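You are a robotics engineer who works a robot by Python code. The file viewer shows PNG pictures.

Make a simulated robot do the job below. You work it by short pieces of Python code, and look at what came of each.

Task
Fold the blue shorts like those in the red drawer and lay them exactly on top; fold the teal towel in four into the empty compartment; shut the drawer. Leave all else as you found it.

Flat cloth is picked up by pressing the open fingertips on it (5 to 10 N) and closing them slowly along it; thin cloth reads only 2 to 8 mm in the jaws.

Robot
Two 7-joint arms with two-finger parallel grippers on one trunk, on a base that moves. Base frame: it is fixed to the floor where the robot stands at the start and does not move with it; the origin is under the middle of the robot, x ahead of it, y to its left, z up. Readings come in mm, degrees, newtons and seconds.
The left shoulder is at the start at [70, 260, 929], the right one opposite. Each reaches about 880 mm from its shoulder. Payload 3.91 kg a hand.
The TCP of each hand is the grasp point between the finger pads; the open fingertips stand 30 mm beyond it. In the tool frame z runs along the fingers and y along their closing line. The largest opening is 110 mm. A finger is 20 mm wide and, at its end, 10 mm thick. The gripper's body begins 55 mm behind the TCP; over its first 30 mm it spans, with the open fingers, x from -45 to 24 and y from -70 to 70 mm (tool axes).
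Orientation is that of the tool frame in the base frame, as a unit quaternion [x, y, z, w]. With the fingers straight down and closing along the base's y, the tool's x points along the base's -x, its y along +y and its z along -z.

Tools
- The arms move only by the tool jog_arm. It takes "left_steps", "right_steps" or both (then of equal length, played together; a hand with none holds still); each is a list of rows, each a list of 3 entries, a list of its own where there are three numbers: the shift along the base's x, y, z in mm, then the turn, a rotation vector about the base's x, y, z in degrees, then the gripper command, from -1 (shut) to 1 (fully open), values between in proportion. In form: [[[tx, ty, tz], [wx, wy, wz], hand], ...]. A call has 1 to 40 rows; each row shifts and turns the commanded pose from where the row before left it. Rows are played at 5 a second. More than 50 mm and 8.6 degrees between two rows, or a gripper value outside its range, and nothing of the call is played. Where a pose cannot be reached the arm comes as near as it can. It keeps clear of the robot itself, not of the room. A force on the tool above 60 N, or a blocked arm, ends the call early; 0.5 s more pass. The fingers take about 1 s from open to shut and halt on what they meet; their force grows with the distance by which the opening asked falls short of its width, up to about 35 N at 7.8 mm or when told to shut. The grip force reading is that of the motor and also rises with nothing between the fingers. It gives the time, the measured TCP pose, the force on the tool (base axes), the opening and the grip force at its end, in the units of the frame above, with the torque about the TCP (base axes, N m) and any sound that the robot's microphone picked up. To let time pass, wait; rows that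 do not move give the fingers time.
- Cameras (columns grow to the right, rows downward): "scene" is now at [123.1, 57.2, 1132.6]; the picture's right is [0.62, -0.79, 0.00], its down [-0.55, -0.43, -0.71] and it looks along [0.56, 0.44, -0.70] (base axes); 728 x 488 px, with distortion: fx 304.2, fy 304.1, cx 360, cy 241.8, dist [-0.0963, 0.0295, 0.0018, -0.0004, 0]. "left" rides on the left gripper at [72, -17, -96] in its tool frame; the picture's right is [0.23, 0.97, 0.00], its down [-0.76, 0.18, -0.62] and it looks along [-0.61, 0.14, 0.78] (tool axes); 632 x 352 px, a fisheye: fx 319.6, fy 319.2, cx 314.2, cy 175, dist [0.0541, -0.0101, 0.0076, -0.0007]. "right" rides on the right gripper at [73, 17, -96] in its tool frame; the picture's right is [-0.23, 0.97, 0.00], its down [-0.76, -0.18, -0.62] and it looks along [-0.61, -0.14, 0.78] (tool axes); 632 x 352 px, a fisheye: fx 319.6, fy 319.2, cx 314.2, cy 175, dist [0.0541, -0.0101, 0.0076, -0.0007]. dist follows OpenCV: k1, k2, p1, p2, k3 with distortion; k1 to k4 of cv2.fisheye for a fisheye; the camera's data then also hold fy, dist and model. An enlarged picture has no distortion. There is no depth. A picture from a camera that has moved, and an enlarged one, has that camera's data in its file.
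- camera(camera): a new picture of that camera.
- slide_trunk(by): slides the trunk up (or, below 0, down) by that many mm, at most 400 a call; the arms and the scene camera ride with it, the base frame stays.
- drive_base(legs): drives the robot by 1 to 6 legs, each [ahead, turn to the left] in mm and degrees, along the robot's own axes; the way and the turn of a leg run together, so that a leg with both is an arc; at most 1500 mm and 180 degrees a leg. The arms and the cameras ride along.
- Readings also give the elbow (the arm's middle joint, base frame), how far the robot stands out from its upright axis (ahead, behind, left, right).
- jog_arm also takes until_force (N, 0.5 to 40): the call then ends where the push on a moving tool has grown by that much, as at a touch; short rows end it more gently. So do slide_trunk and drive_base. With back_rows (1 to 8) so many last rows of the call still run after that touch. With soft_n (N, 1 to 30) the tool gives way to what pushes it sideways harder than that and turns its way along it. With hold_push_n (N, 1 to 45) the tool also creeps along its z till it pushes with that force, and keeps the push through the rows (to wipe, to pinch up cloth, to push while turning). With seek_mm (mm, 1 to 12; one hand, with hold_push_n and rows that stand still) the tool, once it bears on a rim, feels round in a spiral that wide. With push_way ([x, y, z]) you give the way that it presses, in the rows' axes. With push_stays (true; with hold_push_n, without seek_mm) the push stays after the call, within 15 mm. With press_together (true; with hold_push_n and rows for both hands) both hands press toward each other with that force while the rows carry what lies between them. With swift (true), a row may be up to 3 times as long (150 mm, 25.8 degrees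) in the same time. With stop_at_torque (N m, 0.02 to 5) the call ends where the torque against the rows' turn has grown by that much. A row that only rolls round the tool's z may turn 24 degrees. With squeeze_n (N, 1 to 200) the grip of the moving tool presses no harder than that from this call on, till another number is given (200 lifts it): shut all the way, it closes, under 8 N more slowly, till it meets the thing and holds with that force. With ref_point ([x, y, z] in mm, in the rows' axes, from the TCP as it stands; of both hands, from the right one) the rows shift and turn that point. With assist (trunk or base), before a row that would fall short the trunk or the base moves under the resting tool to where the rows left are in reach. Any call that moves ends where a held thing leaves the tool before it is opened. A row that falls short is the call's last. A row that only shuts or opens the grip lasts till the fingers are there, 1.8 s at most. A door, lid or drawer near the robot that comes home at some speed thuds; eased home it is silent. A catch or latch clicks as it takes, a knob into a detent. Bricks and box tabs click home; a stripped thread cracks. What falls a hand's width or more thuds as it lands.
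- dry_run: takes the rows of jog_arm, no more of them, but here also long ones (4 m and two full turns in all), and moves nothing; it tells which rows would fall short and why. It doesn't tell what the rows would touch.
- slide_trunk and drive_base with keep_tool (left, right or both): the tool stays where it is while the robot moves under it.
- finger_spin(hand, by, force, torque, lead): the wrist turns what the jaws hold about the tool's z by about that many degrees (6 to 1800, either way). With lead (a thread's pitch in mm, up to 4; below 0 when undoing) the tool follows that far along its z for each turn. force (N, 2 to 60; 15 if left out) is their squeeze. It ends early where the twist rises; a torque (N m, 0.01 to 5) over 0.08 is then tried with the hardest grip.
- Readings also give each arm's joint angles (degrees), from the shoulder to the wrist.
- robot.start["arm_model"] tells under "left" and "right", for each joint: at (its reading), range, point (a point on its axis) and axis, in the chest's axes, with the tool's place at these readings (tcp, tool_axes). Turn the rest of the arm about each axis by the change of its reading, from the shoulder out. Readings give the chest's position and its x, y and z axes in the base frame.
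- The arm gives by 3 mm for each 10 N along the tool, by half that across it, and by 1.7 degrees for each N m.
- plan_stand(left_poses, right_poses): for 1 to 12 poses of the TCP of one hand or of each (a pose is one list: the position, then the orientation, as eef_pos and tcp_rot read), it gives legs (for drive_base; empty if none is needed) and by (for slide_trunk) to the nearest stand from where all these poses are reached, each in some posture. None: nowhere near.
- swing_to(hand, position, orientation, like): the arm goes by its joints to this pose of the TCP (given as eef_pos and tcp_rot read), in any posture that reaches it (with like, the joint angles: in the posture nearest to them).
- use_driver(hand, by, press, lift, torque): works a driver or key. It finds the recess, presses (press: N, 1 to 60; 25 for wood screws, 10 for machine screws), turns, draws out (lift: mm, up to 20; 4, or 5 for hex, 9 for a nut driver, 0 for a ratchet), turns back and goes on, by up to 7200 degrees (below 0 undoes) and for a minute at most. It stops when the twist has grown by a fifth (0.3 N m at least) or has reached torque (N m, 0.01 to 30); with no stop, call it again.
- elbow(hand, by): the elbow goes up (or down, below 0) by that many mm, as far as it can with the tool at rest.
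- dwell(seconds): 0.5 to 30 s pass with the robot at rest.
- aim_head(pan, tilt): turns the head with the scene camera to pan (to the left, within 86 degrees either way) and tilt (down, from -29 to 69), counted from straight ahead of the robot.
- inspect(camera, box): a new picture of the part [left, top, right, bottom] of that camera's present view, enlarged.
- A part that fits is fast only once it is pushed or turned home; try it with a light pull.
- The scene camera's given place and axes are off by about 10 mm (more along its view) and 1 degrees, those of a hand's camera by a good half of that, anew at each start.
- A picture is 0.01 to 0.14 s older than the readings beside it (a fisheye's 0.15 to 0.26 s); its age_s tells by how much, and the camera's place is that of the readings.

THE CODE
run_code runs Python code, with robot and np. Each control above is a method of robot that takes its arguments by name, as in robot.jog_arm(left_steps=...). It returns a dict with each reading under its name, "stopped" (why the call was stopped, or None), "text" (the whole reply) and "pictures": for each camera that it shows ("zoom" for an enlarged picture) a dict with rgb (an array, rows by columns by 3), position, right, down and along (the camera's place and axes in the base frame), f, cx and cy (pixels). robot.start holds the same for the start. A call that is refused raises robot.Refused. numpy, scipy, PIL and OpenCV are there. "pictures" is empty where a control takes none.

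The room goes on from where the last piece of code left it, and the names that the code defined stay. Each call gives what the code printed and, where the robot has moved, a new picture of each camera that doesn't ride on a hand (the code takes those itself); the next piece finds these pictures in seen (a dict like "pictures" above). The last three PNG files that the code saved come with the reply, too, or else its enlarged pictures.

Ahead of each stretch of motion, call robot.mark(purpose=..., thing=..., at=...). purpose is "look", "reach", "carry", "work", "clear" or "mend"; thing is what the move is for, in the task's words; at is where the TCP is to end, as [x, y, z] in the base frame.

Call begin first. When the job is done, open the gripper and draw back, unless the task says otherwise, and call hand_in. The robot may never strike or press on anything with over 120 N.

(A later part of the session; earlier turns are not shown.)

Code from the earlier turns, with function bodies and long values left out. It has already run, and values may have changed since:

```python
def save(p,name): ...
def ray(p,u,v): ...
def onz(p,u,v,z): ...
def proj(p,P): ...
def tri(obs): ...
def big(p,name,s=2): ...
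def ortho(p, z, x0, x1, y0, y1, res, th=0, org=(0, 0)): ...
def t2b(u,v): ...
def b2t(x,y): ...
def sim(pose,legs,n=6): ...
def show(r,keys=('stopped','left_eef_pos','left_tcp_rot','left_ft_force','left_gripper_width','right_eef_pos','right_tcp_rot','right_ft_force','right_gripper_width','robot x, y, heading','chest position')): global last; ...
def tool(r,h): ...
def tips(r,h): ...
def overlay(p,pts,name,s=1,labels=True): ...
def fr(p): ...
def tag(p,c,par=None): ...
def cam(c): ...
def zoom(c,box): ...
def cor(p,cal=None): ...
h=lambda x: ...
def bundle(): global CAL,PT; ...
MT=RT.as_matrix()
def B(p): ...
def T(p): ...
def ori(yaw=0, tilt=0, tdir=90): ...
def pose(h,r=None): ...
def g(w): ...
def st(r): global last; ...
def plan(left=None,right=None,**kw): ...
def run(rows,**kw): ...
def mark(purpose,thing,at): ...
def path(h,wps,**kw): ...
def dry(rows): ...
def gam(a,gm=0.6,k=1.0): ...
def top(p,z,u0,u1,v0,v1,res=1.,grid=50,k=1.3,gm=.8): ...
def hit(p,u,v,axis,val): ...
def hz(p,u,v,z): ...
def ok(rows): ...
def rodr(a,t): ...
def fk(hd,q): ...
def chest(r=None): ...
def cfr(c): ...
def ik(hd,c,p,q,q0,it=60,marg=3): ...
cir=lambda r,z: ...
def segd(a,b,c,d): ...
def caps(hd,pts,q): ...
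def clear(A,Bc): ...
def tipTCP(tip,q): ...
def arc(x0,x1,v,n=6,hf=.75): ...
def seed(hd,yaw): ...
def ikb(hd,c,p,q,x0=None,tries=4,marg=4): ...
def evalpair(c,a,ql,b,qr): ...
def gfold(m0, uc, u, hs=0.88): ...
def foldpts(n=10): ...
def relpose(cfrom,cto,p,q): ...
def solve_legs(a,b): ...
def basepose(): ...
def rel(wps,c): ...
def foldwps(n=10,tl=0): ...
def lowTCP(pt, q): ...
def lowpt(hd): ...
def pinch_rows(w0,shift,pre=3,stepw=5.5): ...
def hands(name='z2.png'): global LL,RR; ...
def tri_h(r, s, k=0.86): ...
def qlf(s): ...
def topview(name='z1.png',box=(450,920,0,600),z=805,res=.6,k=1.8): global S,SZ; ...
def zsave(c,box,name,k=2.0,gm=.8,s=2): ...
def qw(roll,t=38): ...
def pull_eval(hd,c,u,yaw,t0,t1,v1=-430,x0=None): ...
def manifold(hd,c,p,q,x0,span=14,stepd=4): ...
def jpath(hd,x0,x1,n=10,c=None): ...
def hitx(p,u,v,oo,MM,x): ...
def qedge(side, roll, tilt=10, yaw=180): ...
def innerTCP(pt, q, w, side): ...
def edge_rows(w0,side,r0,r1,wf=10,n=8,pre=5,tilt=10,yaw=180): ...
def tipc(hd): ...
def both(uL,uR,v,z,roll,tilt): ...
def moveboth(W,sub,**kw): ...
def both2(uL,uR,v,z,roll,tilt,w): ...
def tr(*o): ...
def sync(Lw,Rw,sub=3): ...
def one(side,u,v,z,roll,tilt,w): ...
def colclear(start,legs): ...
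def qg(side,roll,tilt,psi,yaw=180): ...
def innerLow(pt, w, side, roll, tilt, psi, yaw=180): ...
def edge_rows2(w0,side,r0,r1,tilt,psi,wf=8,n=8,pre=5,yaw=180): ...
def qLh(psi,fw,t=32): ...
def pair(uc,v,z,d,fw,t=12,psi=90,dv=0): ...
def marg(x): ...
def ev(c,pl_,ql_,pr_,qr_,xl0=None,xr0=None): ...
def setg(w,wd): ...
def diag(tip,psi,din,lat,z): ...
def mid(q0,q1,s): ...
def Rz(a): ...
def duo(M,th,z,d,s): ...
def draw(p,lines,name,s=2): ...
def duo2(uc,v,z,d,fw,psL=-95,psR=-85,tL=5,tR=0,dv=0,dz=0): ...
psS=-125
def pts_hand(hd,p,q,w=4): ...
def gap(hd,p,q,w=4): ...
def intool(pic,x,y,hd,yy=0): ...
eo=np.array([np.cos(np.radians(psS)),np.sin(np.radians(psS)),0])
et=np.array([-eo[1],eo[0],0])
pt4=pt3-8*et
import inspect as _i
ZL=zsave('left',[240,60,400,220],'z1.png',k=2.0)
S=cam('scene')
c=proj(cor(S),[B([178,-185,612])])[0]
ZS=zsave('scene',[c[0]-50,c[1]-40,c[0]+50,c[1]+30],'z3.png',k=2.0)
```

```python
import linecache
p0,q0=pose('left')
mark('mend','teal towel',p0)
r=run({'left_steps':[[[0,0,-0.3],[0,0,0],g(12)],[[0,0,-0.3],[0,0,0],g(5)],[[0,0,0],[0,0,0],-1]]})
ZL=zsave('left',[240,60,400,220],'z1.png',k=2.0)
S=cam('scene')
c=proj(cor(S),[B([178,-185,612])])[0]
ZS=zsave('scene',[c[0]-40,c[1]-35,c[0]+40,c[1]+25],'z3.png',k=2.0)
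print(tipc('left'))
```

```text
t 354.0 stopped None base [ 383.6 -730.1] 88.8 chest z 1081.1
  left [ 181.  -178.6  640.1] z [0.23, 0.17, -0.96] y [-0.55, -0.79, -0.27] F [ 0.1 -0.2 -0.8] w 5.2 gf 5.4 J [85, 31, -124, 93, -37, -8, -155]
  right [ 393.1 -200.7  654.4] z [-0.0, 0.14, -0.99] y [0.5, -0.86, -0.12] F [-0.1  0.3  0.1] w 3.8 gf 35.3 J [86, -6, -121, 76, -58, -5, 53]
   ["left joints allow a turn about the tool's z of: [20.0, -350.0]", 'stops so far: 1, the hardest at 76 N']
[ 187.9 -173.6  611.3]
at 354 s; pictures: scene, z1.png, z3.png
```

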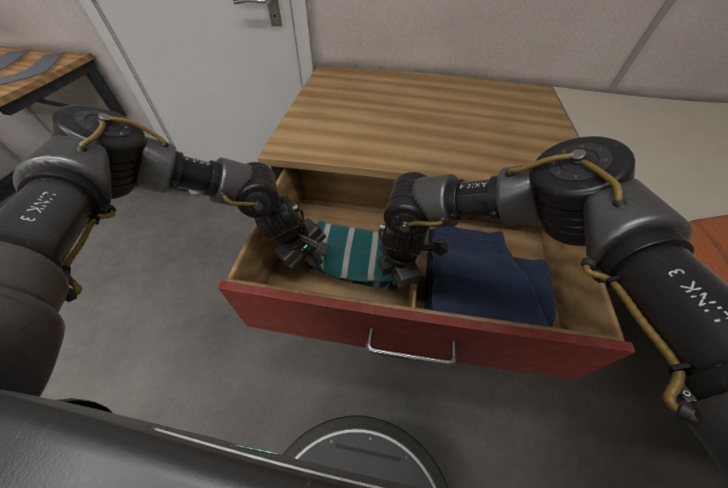

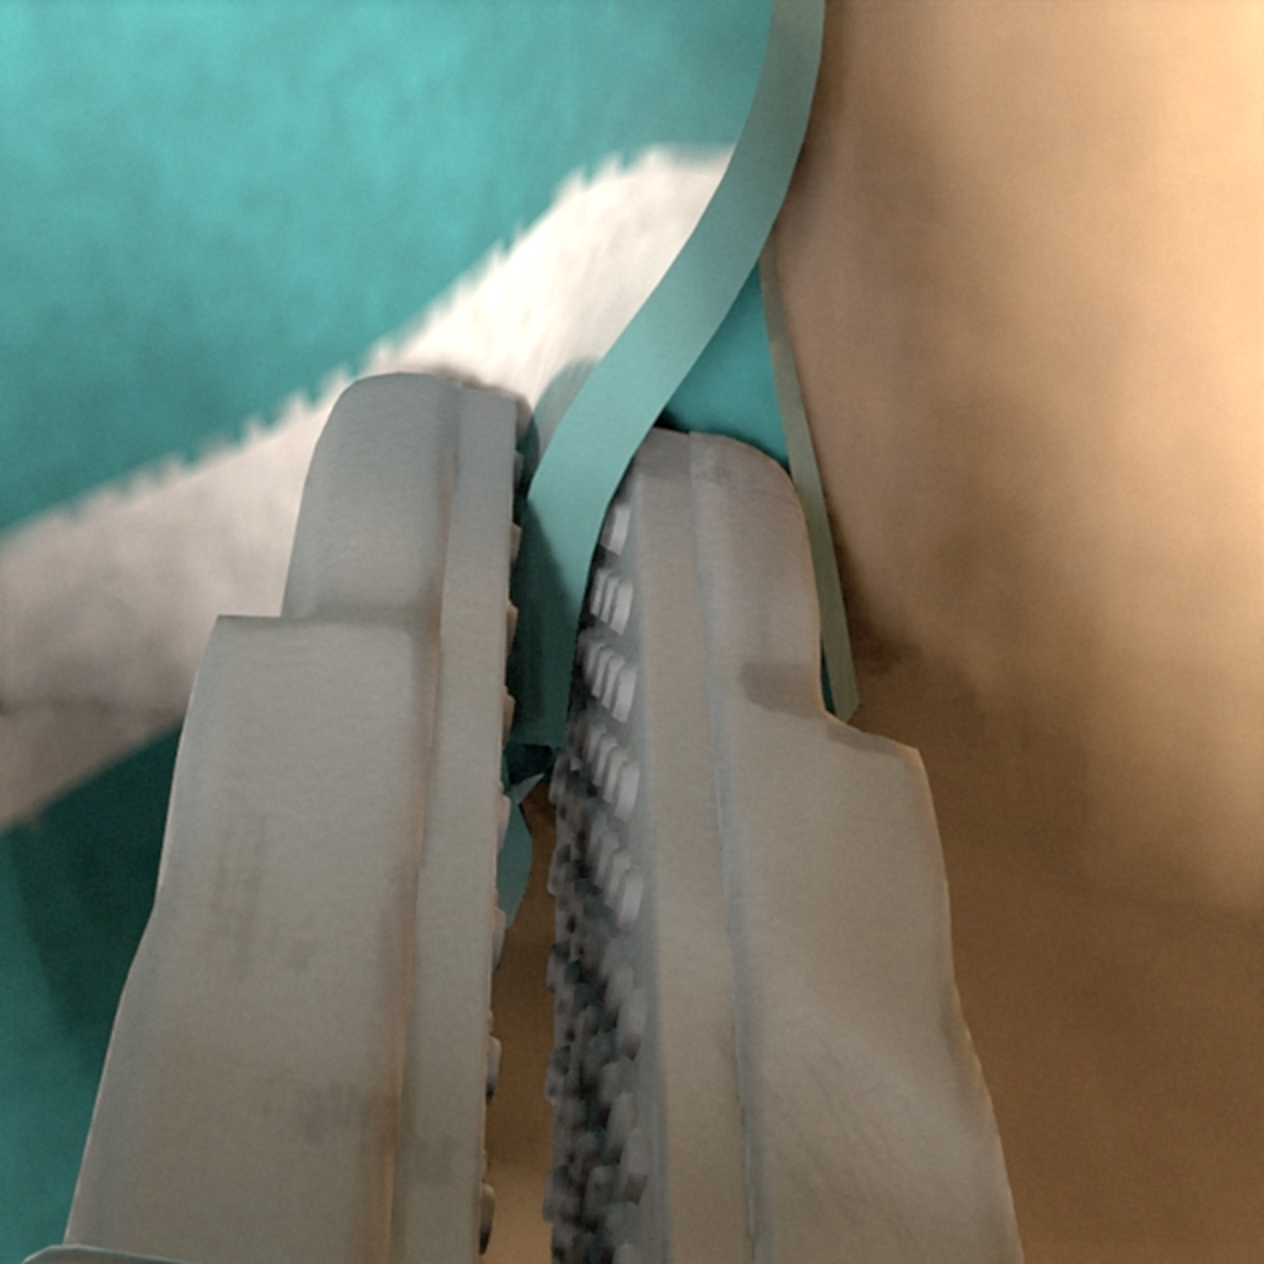

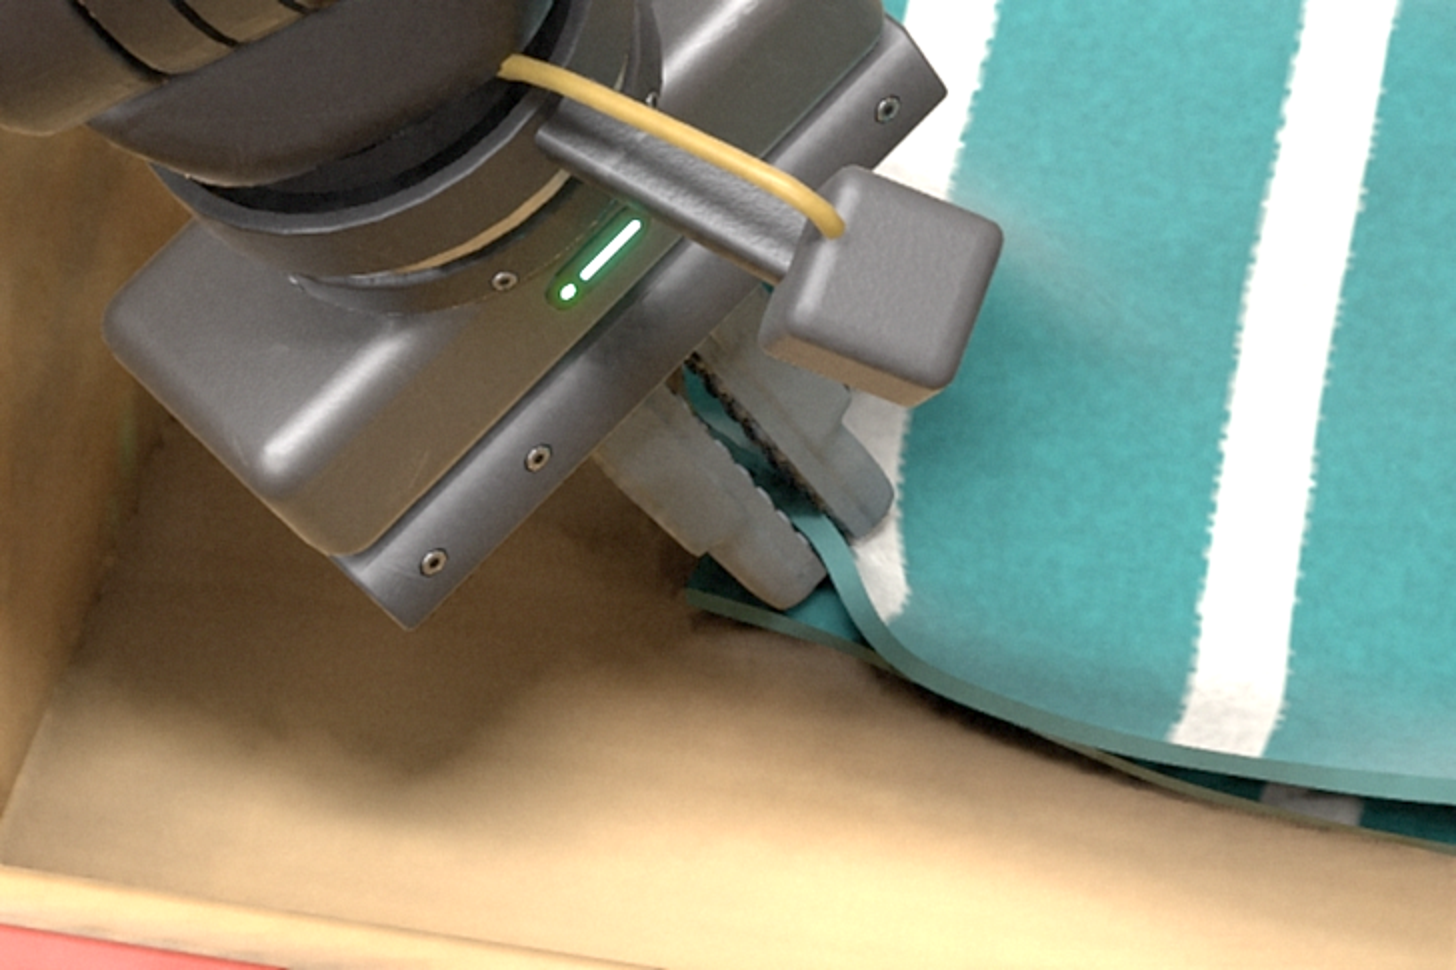

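```python
print('A',tr((ZL,845,712),(ZS,690,596)),hz(ZL,422,356,606),hz(ZS,345,298,606))
p0,q0=pose('left')
pt5=pt4+7.5*eo-14*eo
c1=innerLow(pt5+[0,0,615],5,1,9,5,psS)
rows=sync([(c1[0],c1[1],-1)],None,[3])
print(c1[0]-p0)
mark('mend','teal towel',c1[0])
if ok(rows):
    r=run(rows)
    ZL=zsave('left',[240,60,400,220],'z1.png',k=2.0)
    S=cam('scene')
    ZS=zsave('scene',[c[0]-40,c[1]-35,c[0]+40,c[1]+25],'z3.png',k=2.0)
    print(tipc('left'))
```

```text
A (array([ 169.8, -185.2,  602.1]), array([0.4, 0.4])) [ 171.7 -186.4  606. ] [ 170.8 -187.5  606. ]
[10.  13.6  4.9]
3 rows: every row is in reach
t 355.1 stopped None base [ 383.6 -730.1] 88.8 chest z 1081.1
  left [ 190.7 -165.5  644.9] z [0.16, 0.08, -0.98] y [-0.57, -0.81, -0.16] F [-0.4 -0.4 -0.7] w 5.0 gf 5.2 J [87, 25, -124, 86, -44, 0, -153]
  right [ 392.9 -200.7  654.4] z [-0.0, 0.14, -0.99] y [0.5, -0.86, -0.12] F [-0.1  0.3  0. ] w 3.8 gf 35.3 J [86, -6, -121, 76, -58, -5, 53]
   ["left joints allow a turn about the tool's z of: [30.0, -340.0]", 'stops so far: 1, the hardest at 76 N']
[ 195.5 -163.2  615.4]
at 355 s; pictures: scene, z1.png, z3.png
```

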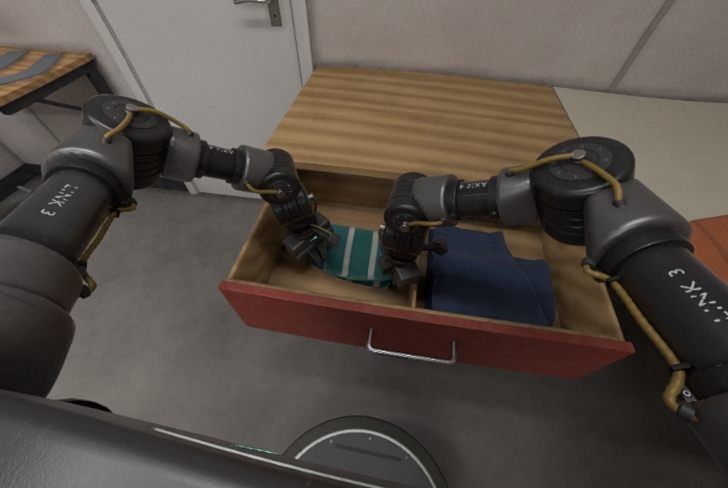

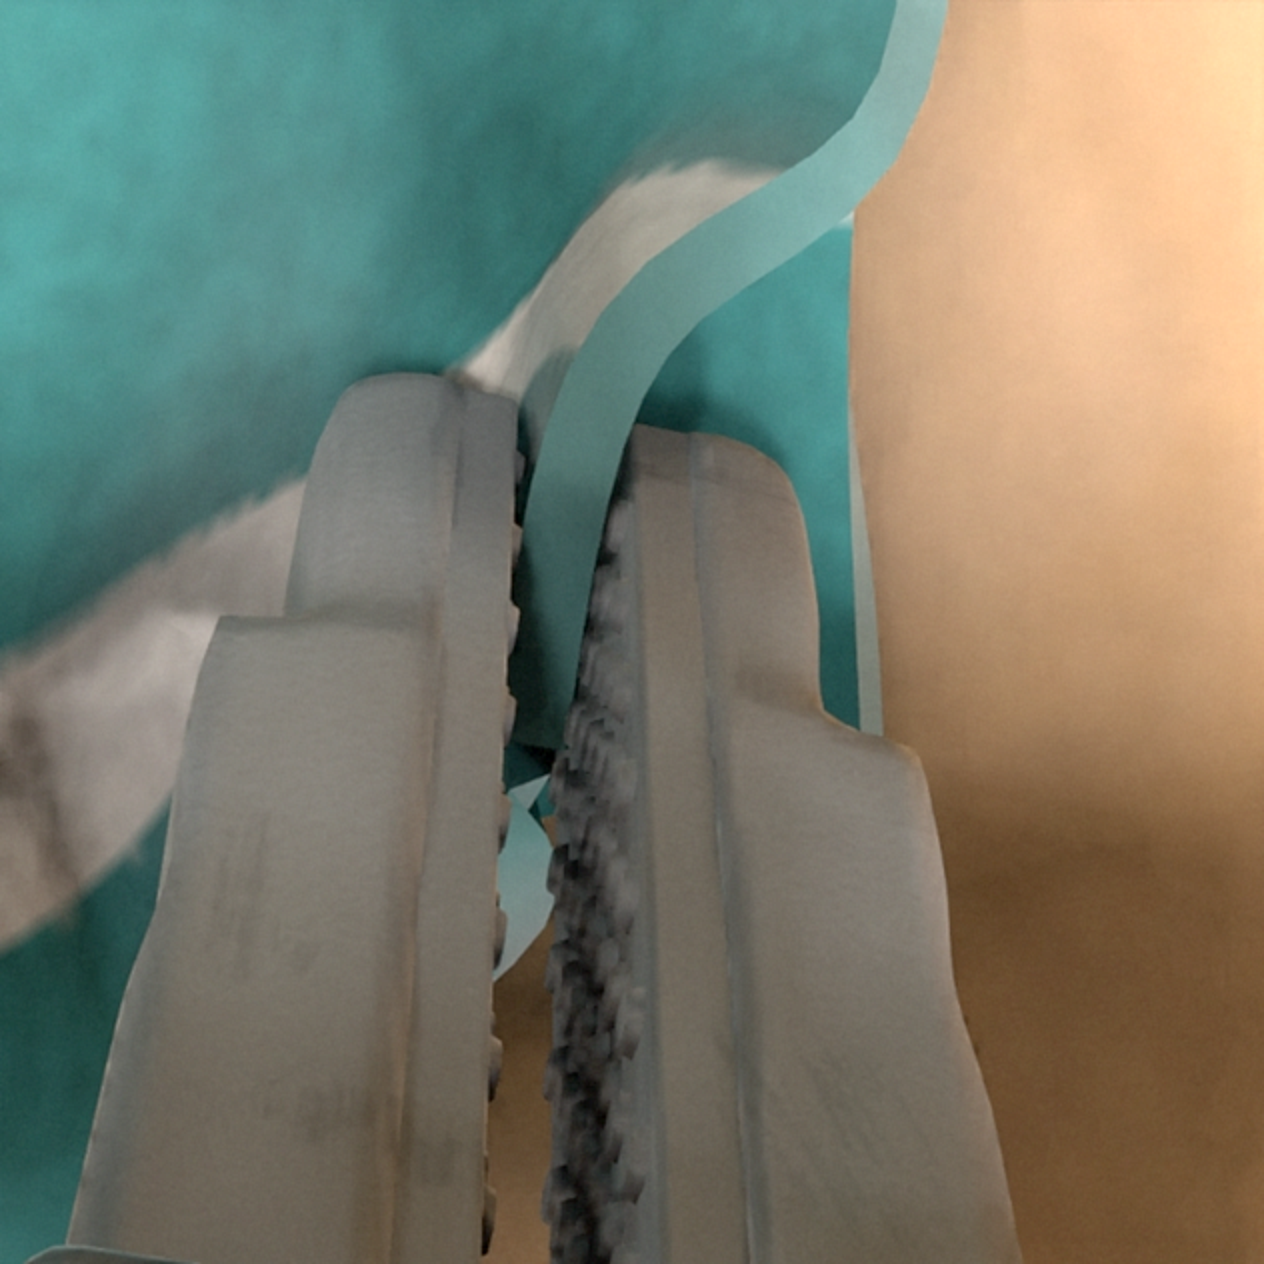

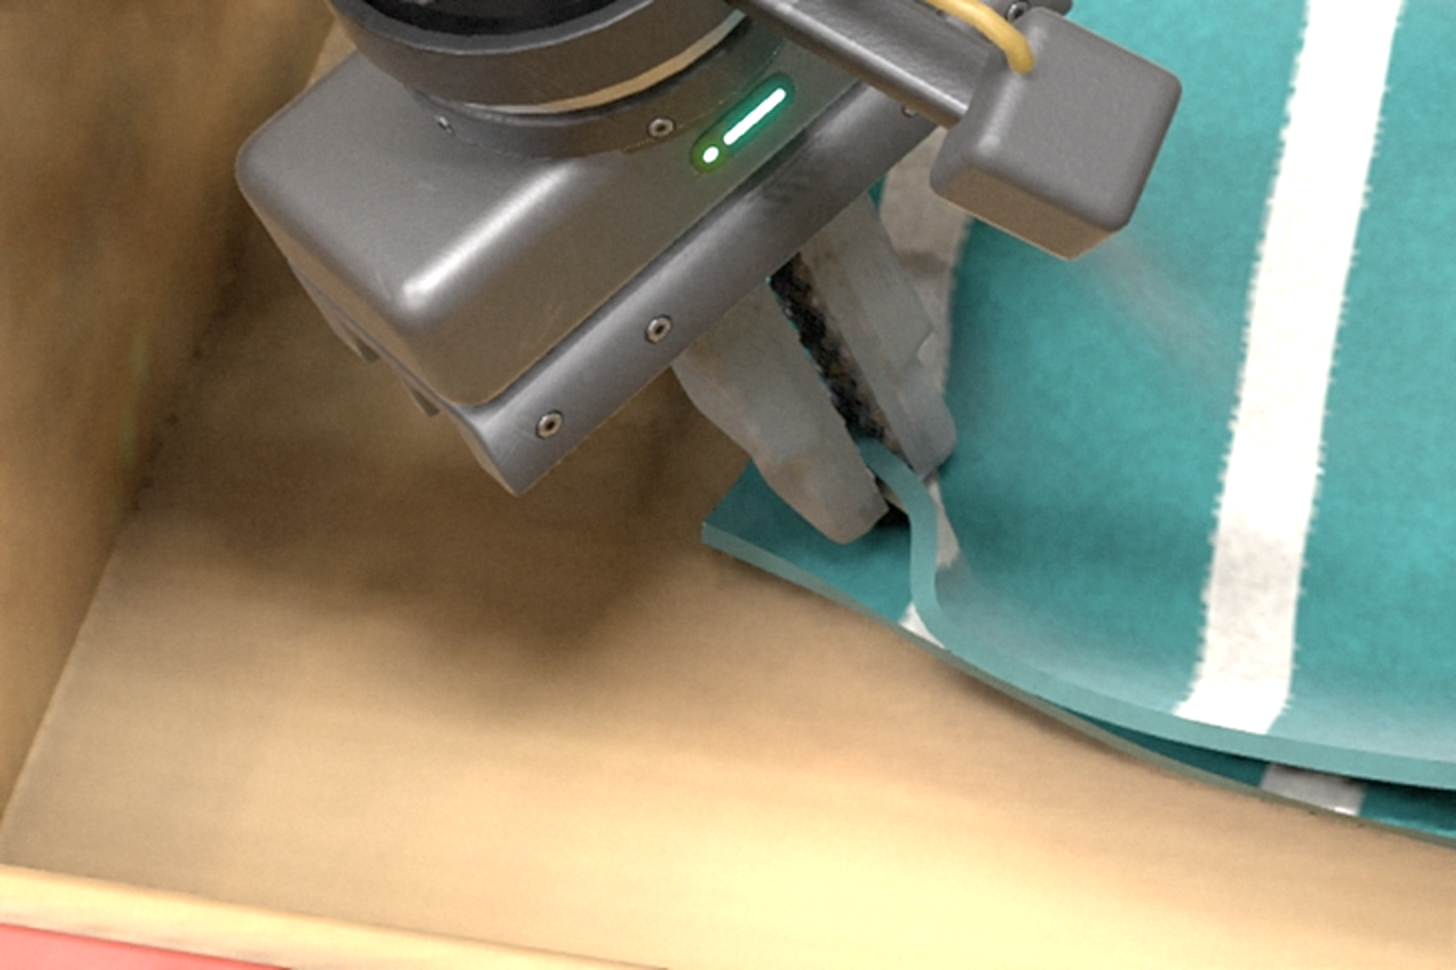

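```python
Aw=hz(ZS,352,264,606);print('A',Aw, hz(ZS,452,310,606))
ps6=-140;eo6=np.array([np.cos(np.radians(ps6)),np.sin(np.radians(ps6)),0]);et6=np.array([-eo6[1],eo6[0],0])
cen=pt5+10*et-6*eo6   # centre of inner pad
pt6=cen-10*et6
print(cen,pt6,'A along',(Aw-cen)[:2]@eo6[:2],'lat',(Aw-cen)[:2]@et6[:2])
w1=innerLow(pt6+2*eo6+[0,0,620],5,1,7,5,ps6-(-5));w2=innerLow(pt6+[0,0,617],5,1,5,5,ps6)
rows=sync([(w1[0],w1[1],-1),(w2[0],w2[1],-1)],None,[2,1])
print(gap('left',w2[0]-[0,0,8],w2[1]))
if ok(rows):
    mark('mend','teal towel',w2[0]-[0,0,8])
    r=run(rows)
    r=run({'left_steps':[[[0,0,-2],[0,0,0],-1]]*6},until_force=3)
    print(tipc('left'),lowpt('left'))
    ZL=zsave('left',[240,60,400,220],'z1.png',k=2.0)
    S=cam('scene')
    ZS=zsave('scene',[c[0]-40,c[1]-35,c[0]+40,c[1]+25],'z3.png',k=2.0)
```

```text
A [ 169.3 -174.3  606. ] [ 205.8 -186.2  606. ]
[ 202.  -156.7    0. ] [ 195.6 -149.1    0. ] A along 36.38430376825006 lat -7.55172416121092
('leftwall', 38)
3 rows: every row is in reach
t 356.2 stopped None base [ 383.6 -730.1] 88.8 chest z 1081.1
  left [ 196.8 -157.4  647.3] z [0.12, -0.01, -0.99] y [-0.76, -0.64, -0.09] F [-0.3 -0.3 -0.3] w 5.0 gf 5.0 J [88, 20, -128, 79, -46, 9, -167]
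  right [ 393.1 -200.7  654.4] z [-0.0, 0.14, -0.99] y [0.5, -0.86, -0.12] F [-0.1  0.2  0. ] w 3.8 gf 35.2 J [86, -6, -121, 76, -58, -5, 53]
   ["left joints allow a turn about the tool's z of: [10.0, -360.0]", 'stops so far: 1, the hardest at 76 N']
t 358.1 stopped stopped in row 6 (left hand): the force on the tool changed by as much as was asked; the commanded pose now lies on the row's line, as far along as the tool got base [ 383.6 -730.1] 88.8 chest z 1081.1
  left [ 196.9 -157.4  639.1] z [0.12, -0.01, -0.99] y [-0.76, -0.64, -0.09] F [-0.  -0.5  1.4] w 5.0 gf 4.8 J [88, 20, -128, 78, -45, 9, -167]
  right [ 393.2 -200.8  654.4] z [-0.0, 0.14, -0.99] y [0.5, -0.86, -0.12] F [-0.1  0.2  0.1] w 3.8 gf 35.1 J [86, -6, -121, 76, -58, -5, 53]
   ["left joints allow a turn about the tool's z of: [10.0, -360.0]", 'stops so far: 1, the hardest at 76 N', "stopped in row 6 (left hand): the force on the tool changed by as much as was asked; the commanded pose now lies on the row's line, as far along as the tool got"]
[ 200.6 -157.7  609.3] [ 194.3 -150.   608.5]
at 358 s; pictures: scene, z1.png, z3.png
```

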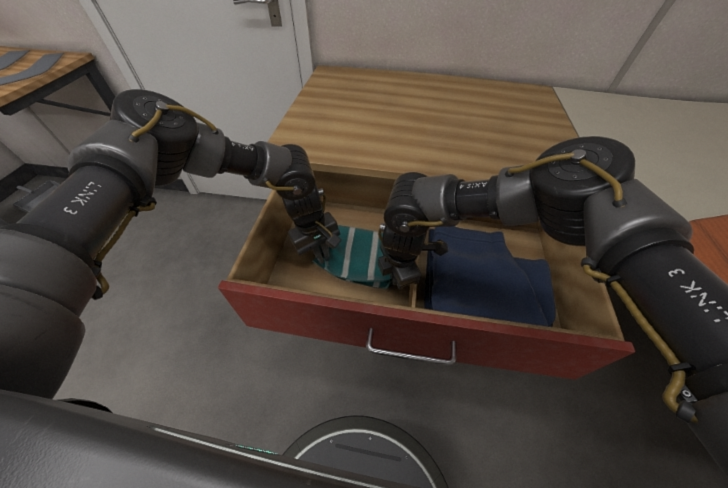

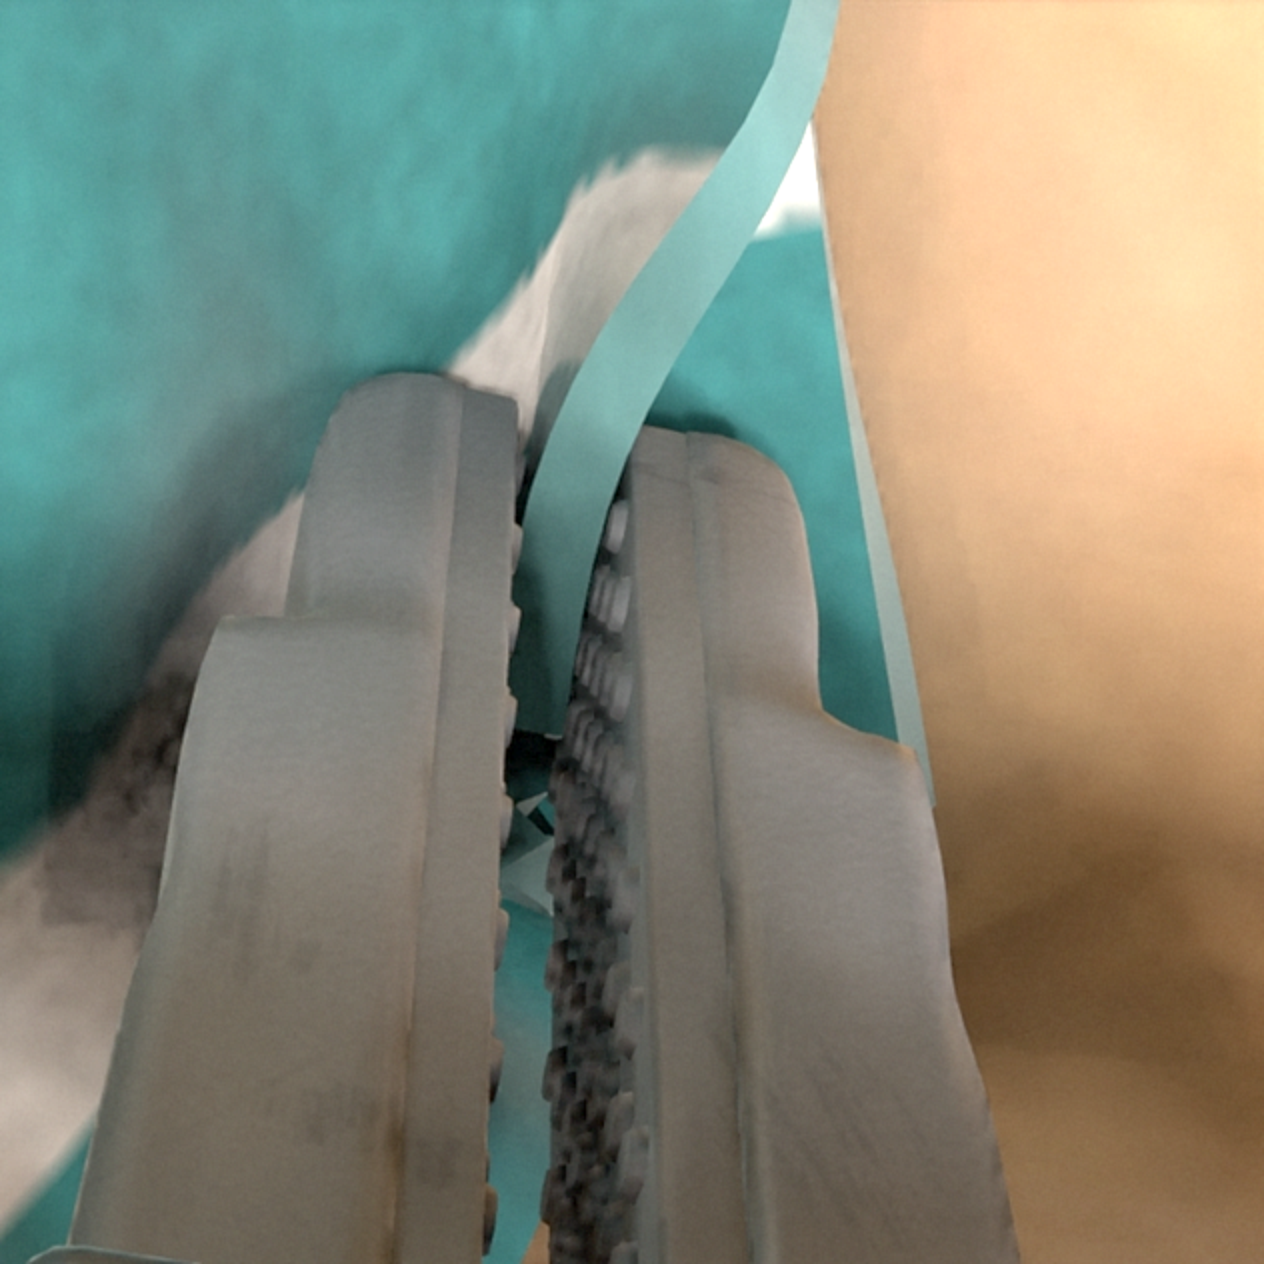

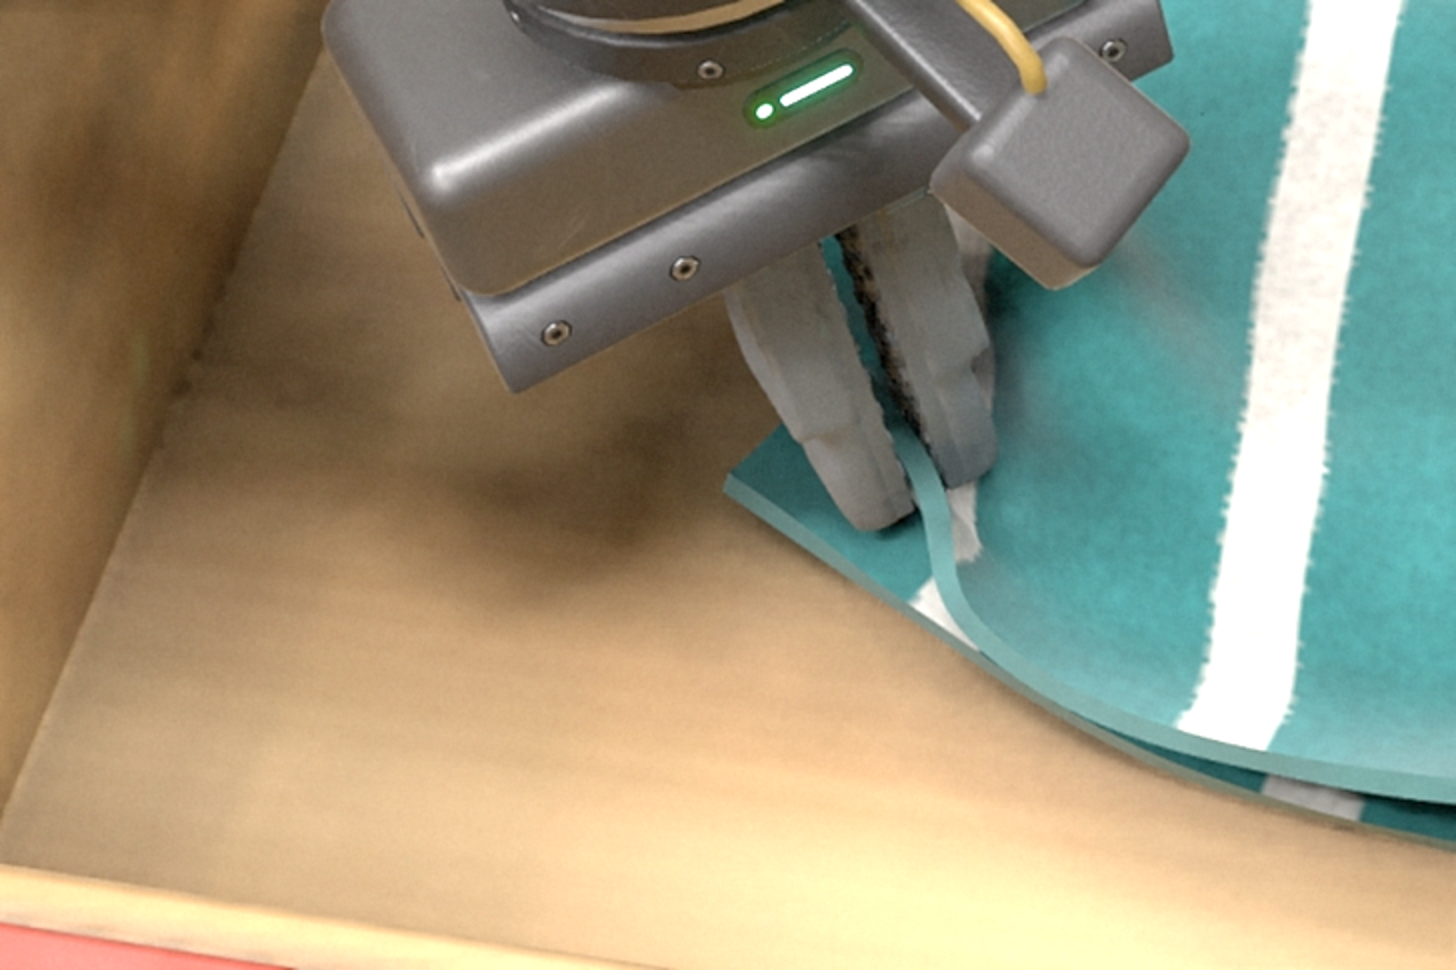

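```python
print('A',tr((ZL,925,803),(ZS,728,480)),'stripe',tr((ZL,822,226),(ZS,913,600)))
def keep_rows(ws,rolls,w_start,r_start,psi,tilt=5,dz=0,cmd=None):
    pp,qq=innerLow([0,0,0],w_start,1,r_start,tilt,psi);rows=[]
    for i,(w,ro) in enumerate(zip(ws,rolls)):
        p,q=innerLow([0,0,dz*(i+1)/len(ws)],w,1,ro,tilt,psi)
        rows.append([(MT@(p-pp)).tolist(),(MT@(q*qq.inv()).as_rotvec(degrees=True)).tolist(),g(w if cmd is None else cmd[i])]);pp,qq=p,q
    return rows
rows={'left_steps':keep_rows([12,20,28,36,42],[4,3.5,3,3,3],5,5,ps6,dz=-0.7)}
if ok(rows):
    r=run(rows)
    print(tipc('left'),lowpt('left'),r['left_ft_torque'] if 'left_ft_torque' in r else [k for k in r])
    ZL=zsave('left',[230,50,420,240],'z1.png',k=2.0)
    S=cam('scene')
    ZS=zsave('scene',[c[0]-40,c[1]-35,c[0]+40,c[1]+25],'z3.png',k=2.0)
```

```text
A (array([ 172.3, -166.7,  608.4]), array([0.9, 0.9])) stripe (array([ 206.2, -181.7,  605.2]), array([0., 0.]))
5 rows: every row is in reach
t 359.6 stopped None base [ 383.6 -730.1] 88.8 chest z 1081.1
  left [ 183.4 -169.4  637.8] z [0.09, -0.03, -1.0] y [-0.77, -0.64, -0.05] F [0.7 0.3 1.9] w 42.2 gf 0.3 J [88, 20, -129, 80, -46, 8, -166]
  right [ 393.2 -200.7  654.5] z [-0.0, 0.14, -0.99] y [0.5, -0.86, -0.12] F [0.  0.3 0.1] w 3.8 gf 34.9 J [86, -6, -121, 76, -58, -5, 53]
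   ["left joints allow a turn about the tool's z of: [10.0, -360.0]", 'stops so far: 1, the hardest at 76 N']
[ 186.1 -170.2  607.9] [ 179.8 -162.6  607.1] ['stopped', 'text', 'clock', 'left_eef_pos', 'left_tcp_rot', 'left_ft_force', 'left_wrist_torque', 'left_gripper_width', 'left_gripper_force', 'left_joint angles', 'left_elbow', 'right_eef_pos', 'right_tcp_rot', 'right_ft_force', 'right_wrist_torque', 'right_gripper_width', 'right_gripper_force', 'right_joint angles', 'right_elbow', "left joints allow a turn about the tool's z of", 'trunk travel left (down, up)', 'robot x, y, heading', 'stands out', 'chest position', 'chest axes', 'head pan, tilt', 'stops so far', 'pictures']
at 360 s; pictures: scene, z1.png, z3.png
```

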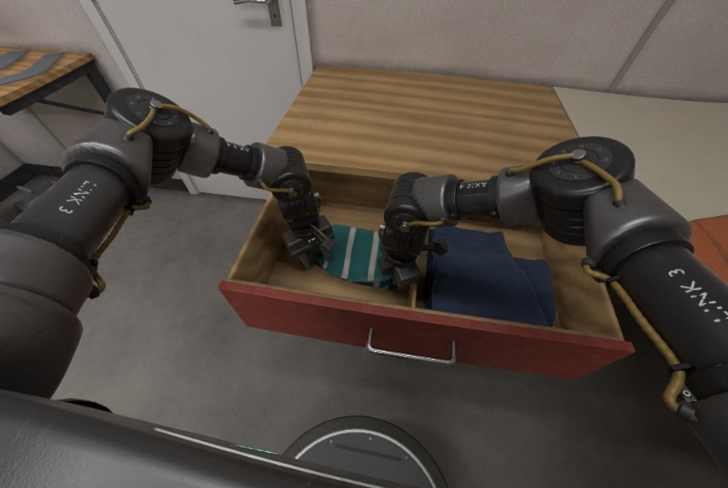

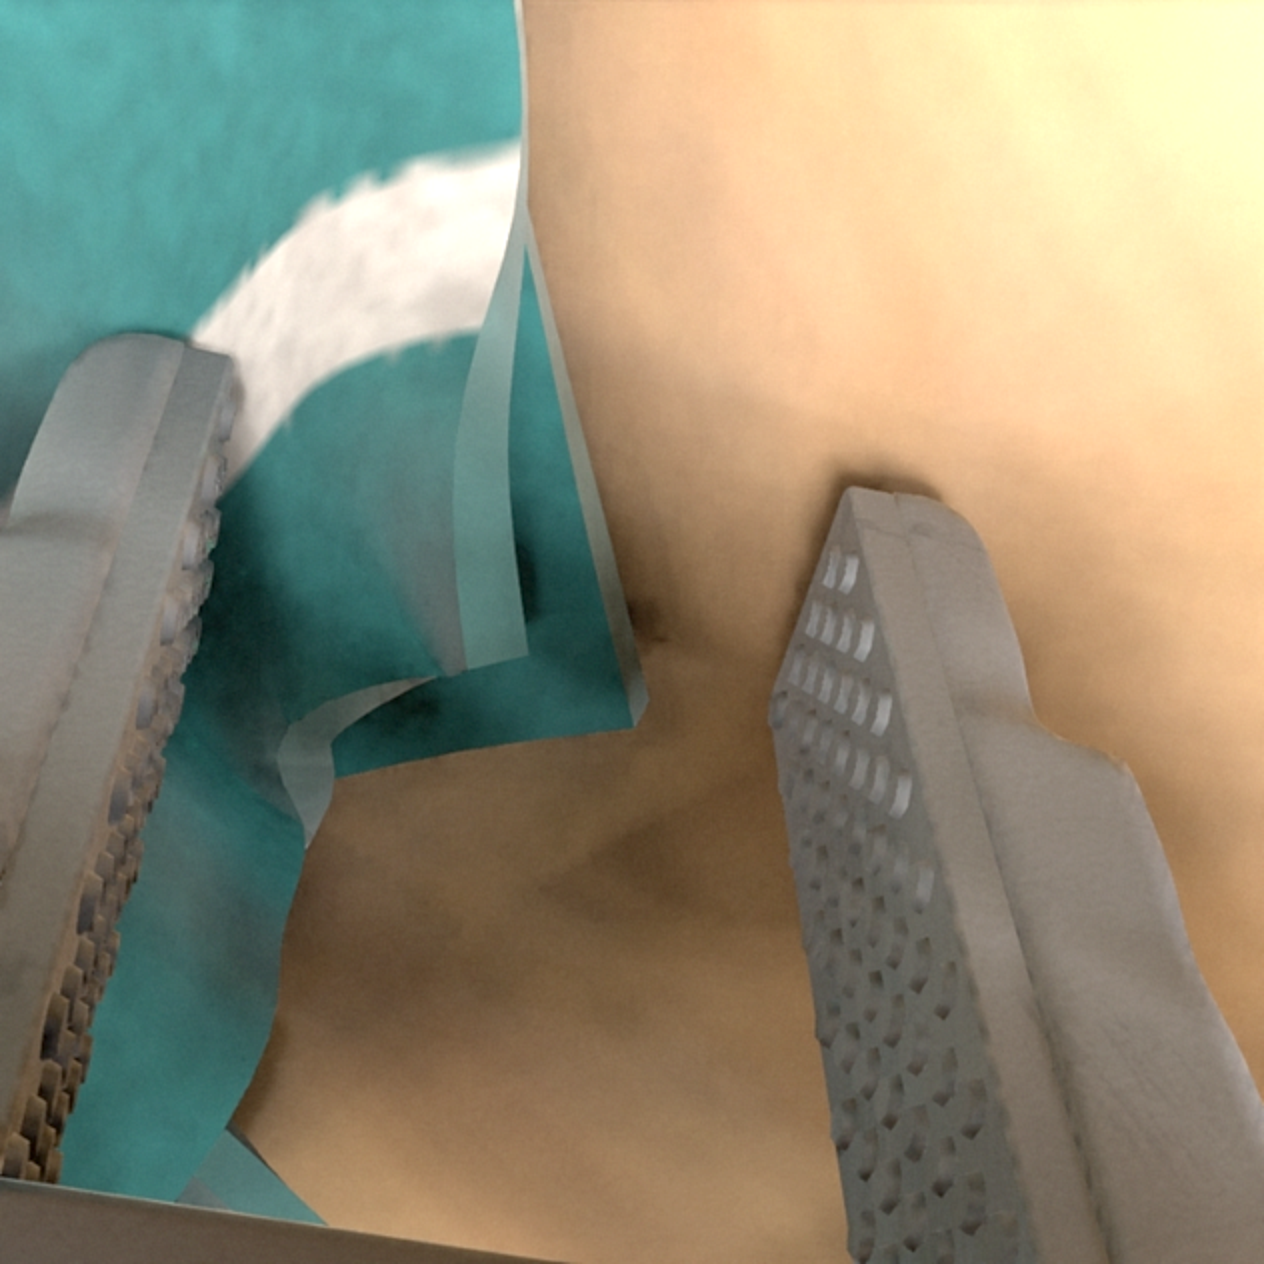

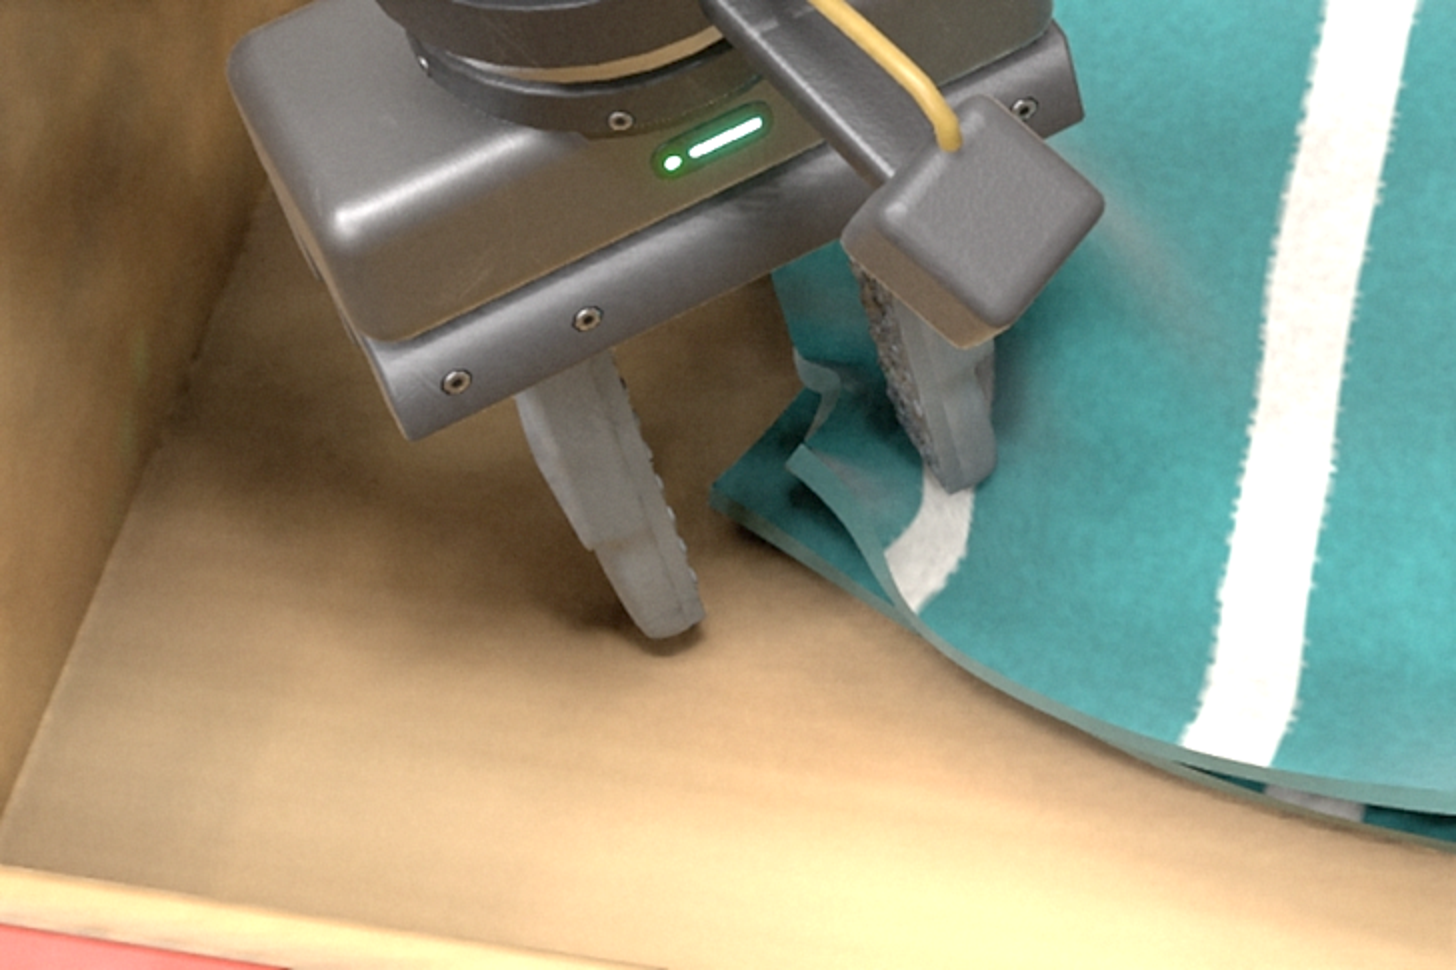

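```python
Aw,e=tr((ZL,642,708),(ZS,712,495));Bw,e2=tr((ZL,495,662),(ZS,793,458))
p,q=pose('left');M=q.as_matrix()
print(Aw,e,'tool',M.T@(Aw-p));print(Bw,e2,'tool',M.T@(Bw-p))
for nm,a,b in(('outer pad corner',(850,490),(703,620)),('inner pad corner',(232,358),(945,490))):
    X,e=tr((ZL,)+a,(ZS,)+b);print(nm,X,e,M.T@(X-p))
print(np.array(r['left_wrist_torque'])@MT,M)
print(robot.dwell(seconds=0.5)['text'][:600] if False else '')
```

```text
[ 170.  -169.4  608.4] [0.3 0.3] tool [-10.9  11.8  28. ]
[ 184.2 -167.4  620. ] [0. 0.] tool [-2.5 -1.  17.8]
outer pad corner [ 173.8 -190.7  604.5] [0.4 0.4] [ 7.6 22.7 32.9]
inner pad corner [ 208.9 -165.   613.4] [0.6 0.6] [ 10.9 -21.1  26.5]
[ 0.1 -0.1  0. ] [[ 0.6 -0.8  0.1]
 [-0.8 -0.6 -0. ]
 [ 0.1 -0.1 -1. ]]
at 360 s; pictures: none, as the robot has not moved
```

```python
def keep2(seq,start,tilt=5):
    # seq of (w,roll,psi,dz,cmd)
    w,ro,ps,dz=start;pp,qq=innerLow([0,0,dz],w,1,ro,tilt,ps);rows=[]
    for w,ro,ps,dz,cmd in seq:
        p,q=innerLow([0,0,dz],w,1,ro,tilt,ps)
        rows.append([(MT@(p-pp)).tolist(),(MT@(q*qq.inv()).as_rotvec(degrees=True)).tolist(),g(cmd)]);pp,qq=p,q
    return rows
rows={'left_steps':keep2([(42,4.5,-143,-.5,42),(40,6,-146,-1,40),(36,6.6,-146,-1.2,36),(32,7.3,-146,-1.2,32),(28,8,-146,-1.2,28),(24,8.8,-146,-1.2,24)],(42,3,-140,0))}
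if ok(rows):
    mark('reach','teal towel',pose('left')[0]+[8,6,0])
    r=run(rows)
    print(tipc('left'),lowpt('left'),np.round(np.array(r['left_wrist_torque'])@MT,3).tolist())
    ZL=zsave('left',[230,50,420,240],'z1.png',k=2.0)
    S=cam('scene')
    ZS=zsave('scene',[c[0]-40,c[1]-35,c[0]+40,c[1]+25],'z3.png',k=2.0)
```

```text
6 rows: every row is in reach
t 361.1 stopped None base [ 383.7 -730.2] 88.8 chest z 1080.5
  left [ 185.5 -164.1  636. ] z [0.18, 0.01, -0.98] y [-0.82, -0.55, -0.15] F [-0.8 -0.8  1.7] w 23.2 gf 0.1 J [88, 23, -131, 82, -39, 8, -173]
  right [ 393.1 -200.8  654.6] z [-0.0, 0.14, -0.99] y [0.5, -0.86, -0.12] F [-0.3  0.1  0. ] w 3.8 gf 35.0 J [86, -6, -121, 76, -58, -5, 53]
   ["left joints allow a turn about the tool's z of: [0.0, -360.0]", 'stops so far: 1, the hardest at 76 N']
[ 190.8 -163.8  606.5] [ 185.3 -155.5  605.6] [0.029, -0.034, 0.02]
at 361 s; pictures: scene, z1.png, z3.png
```

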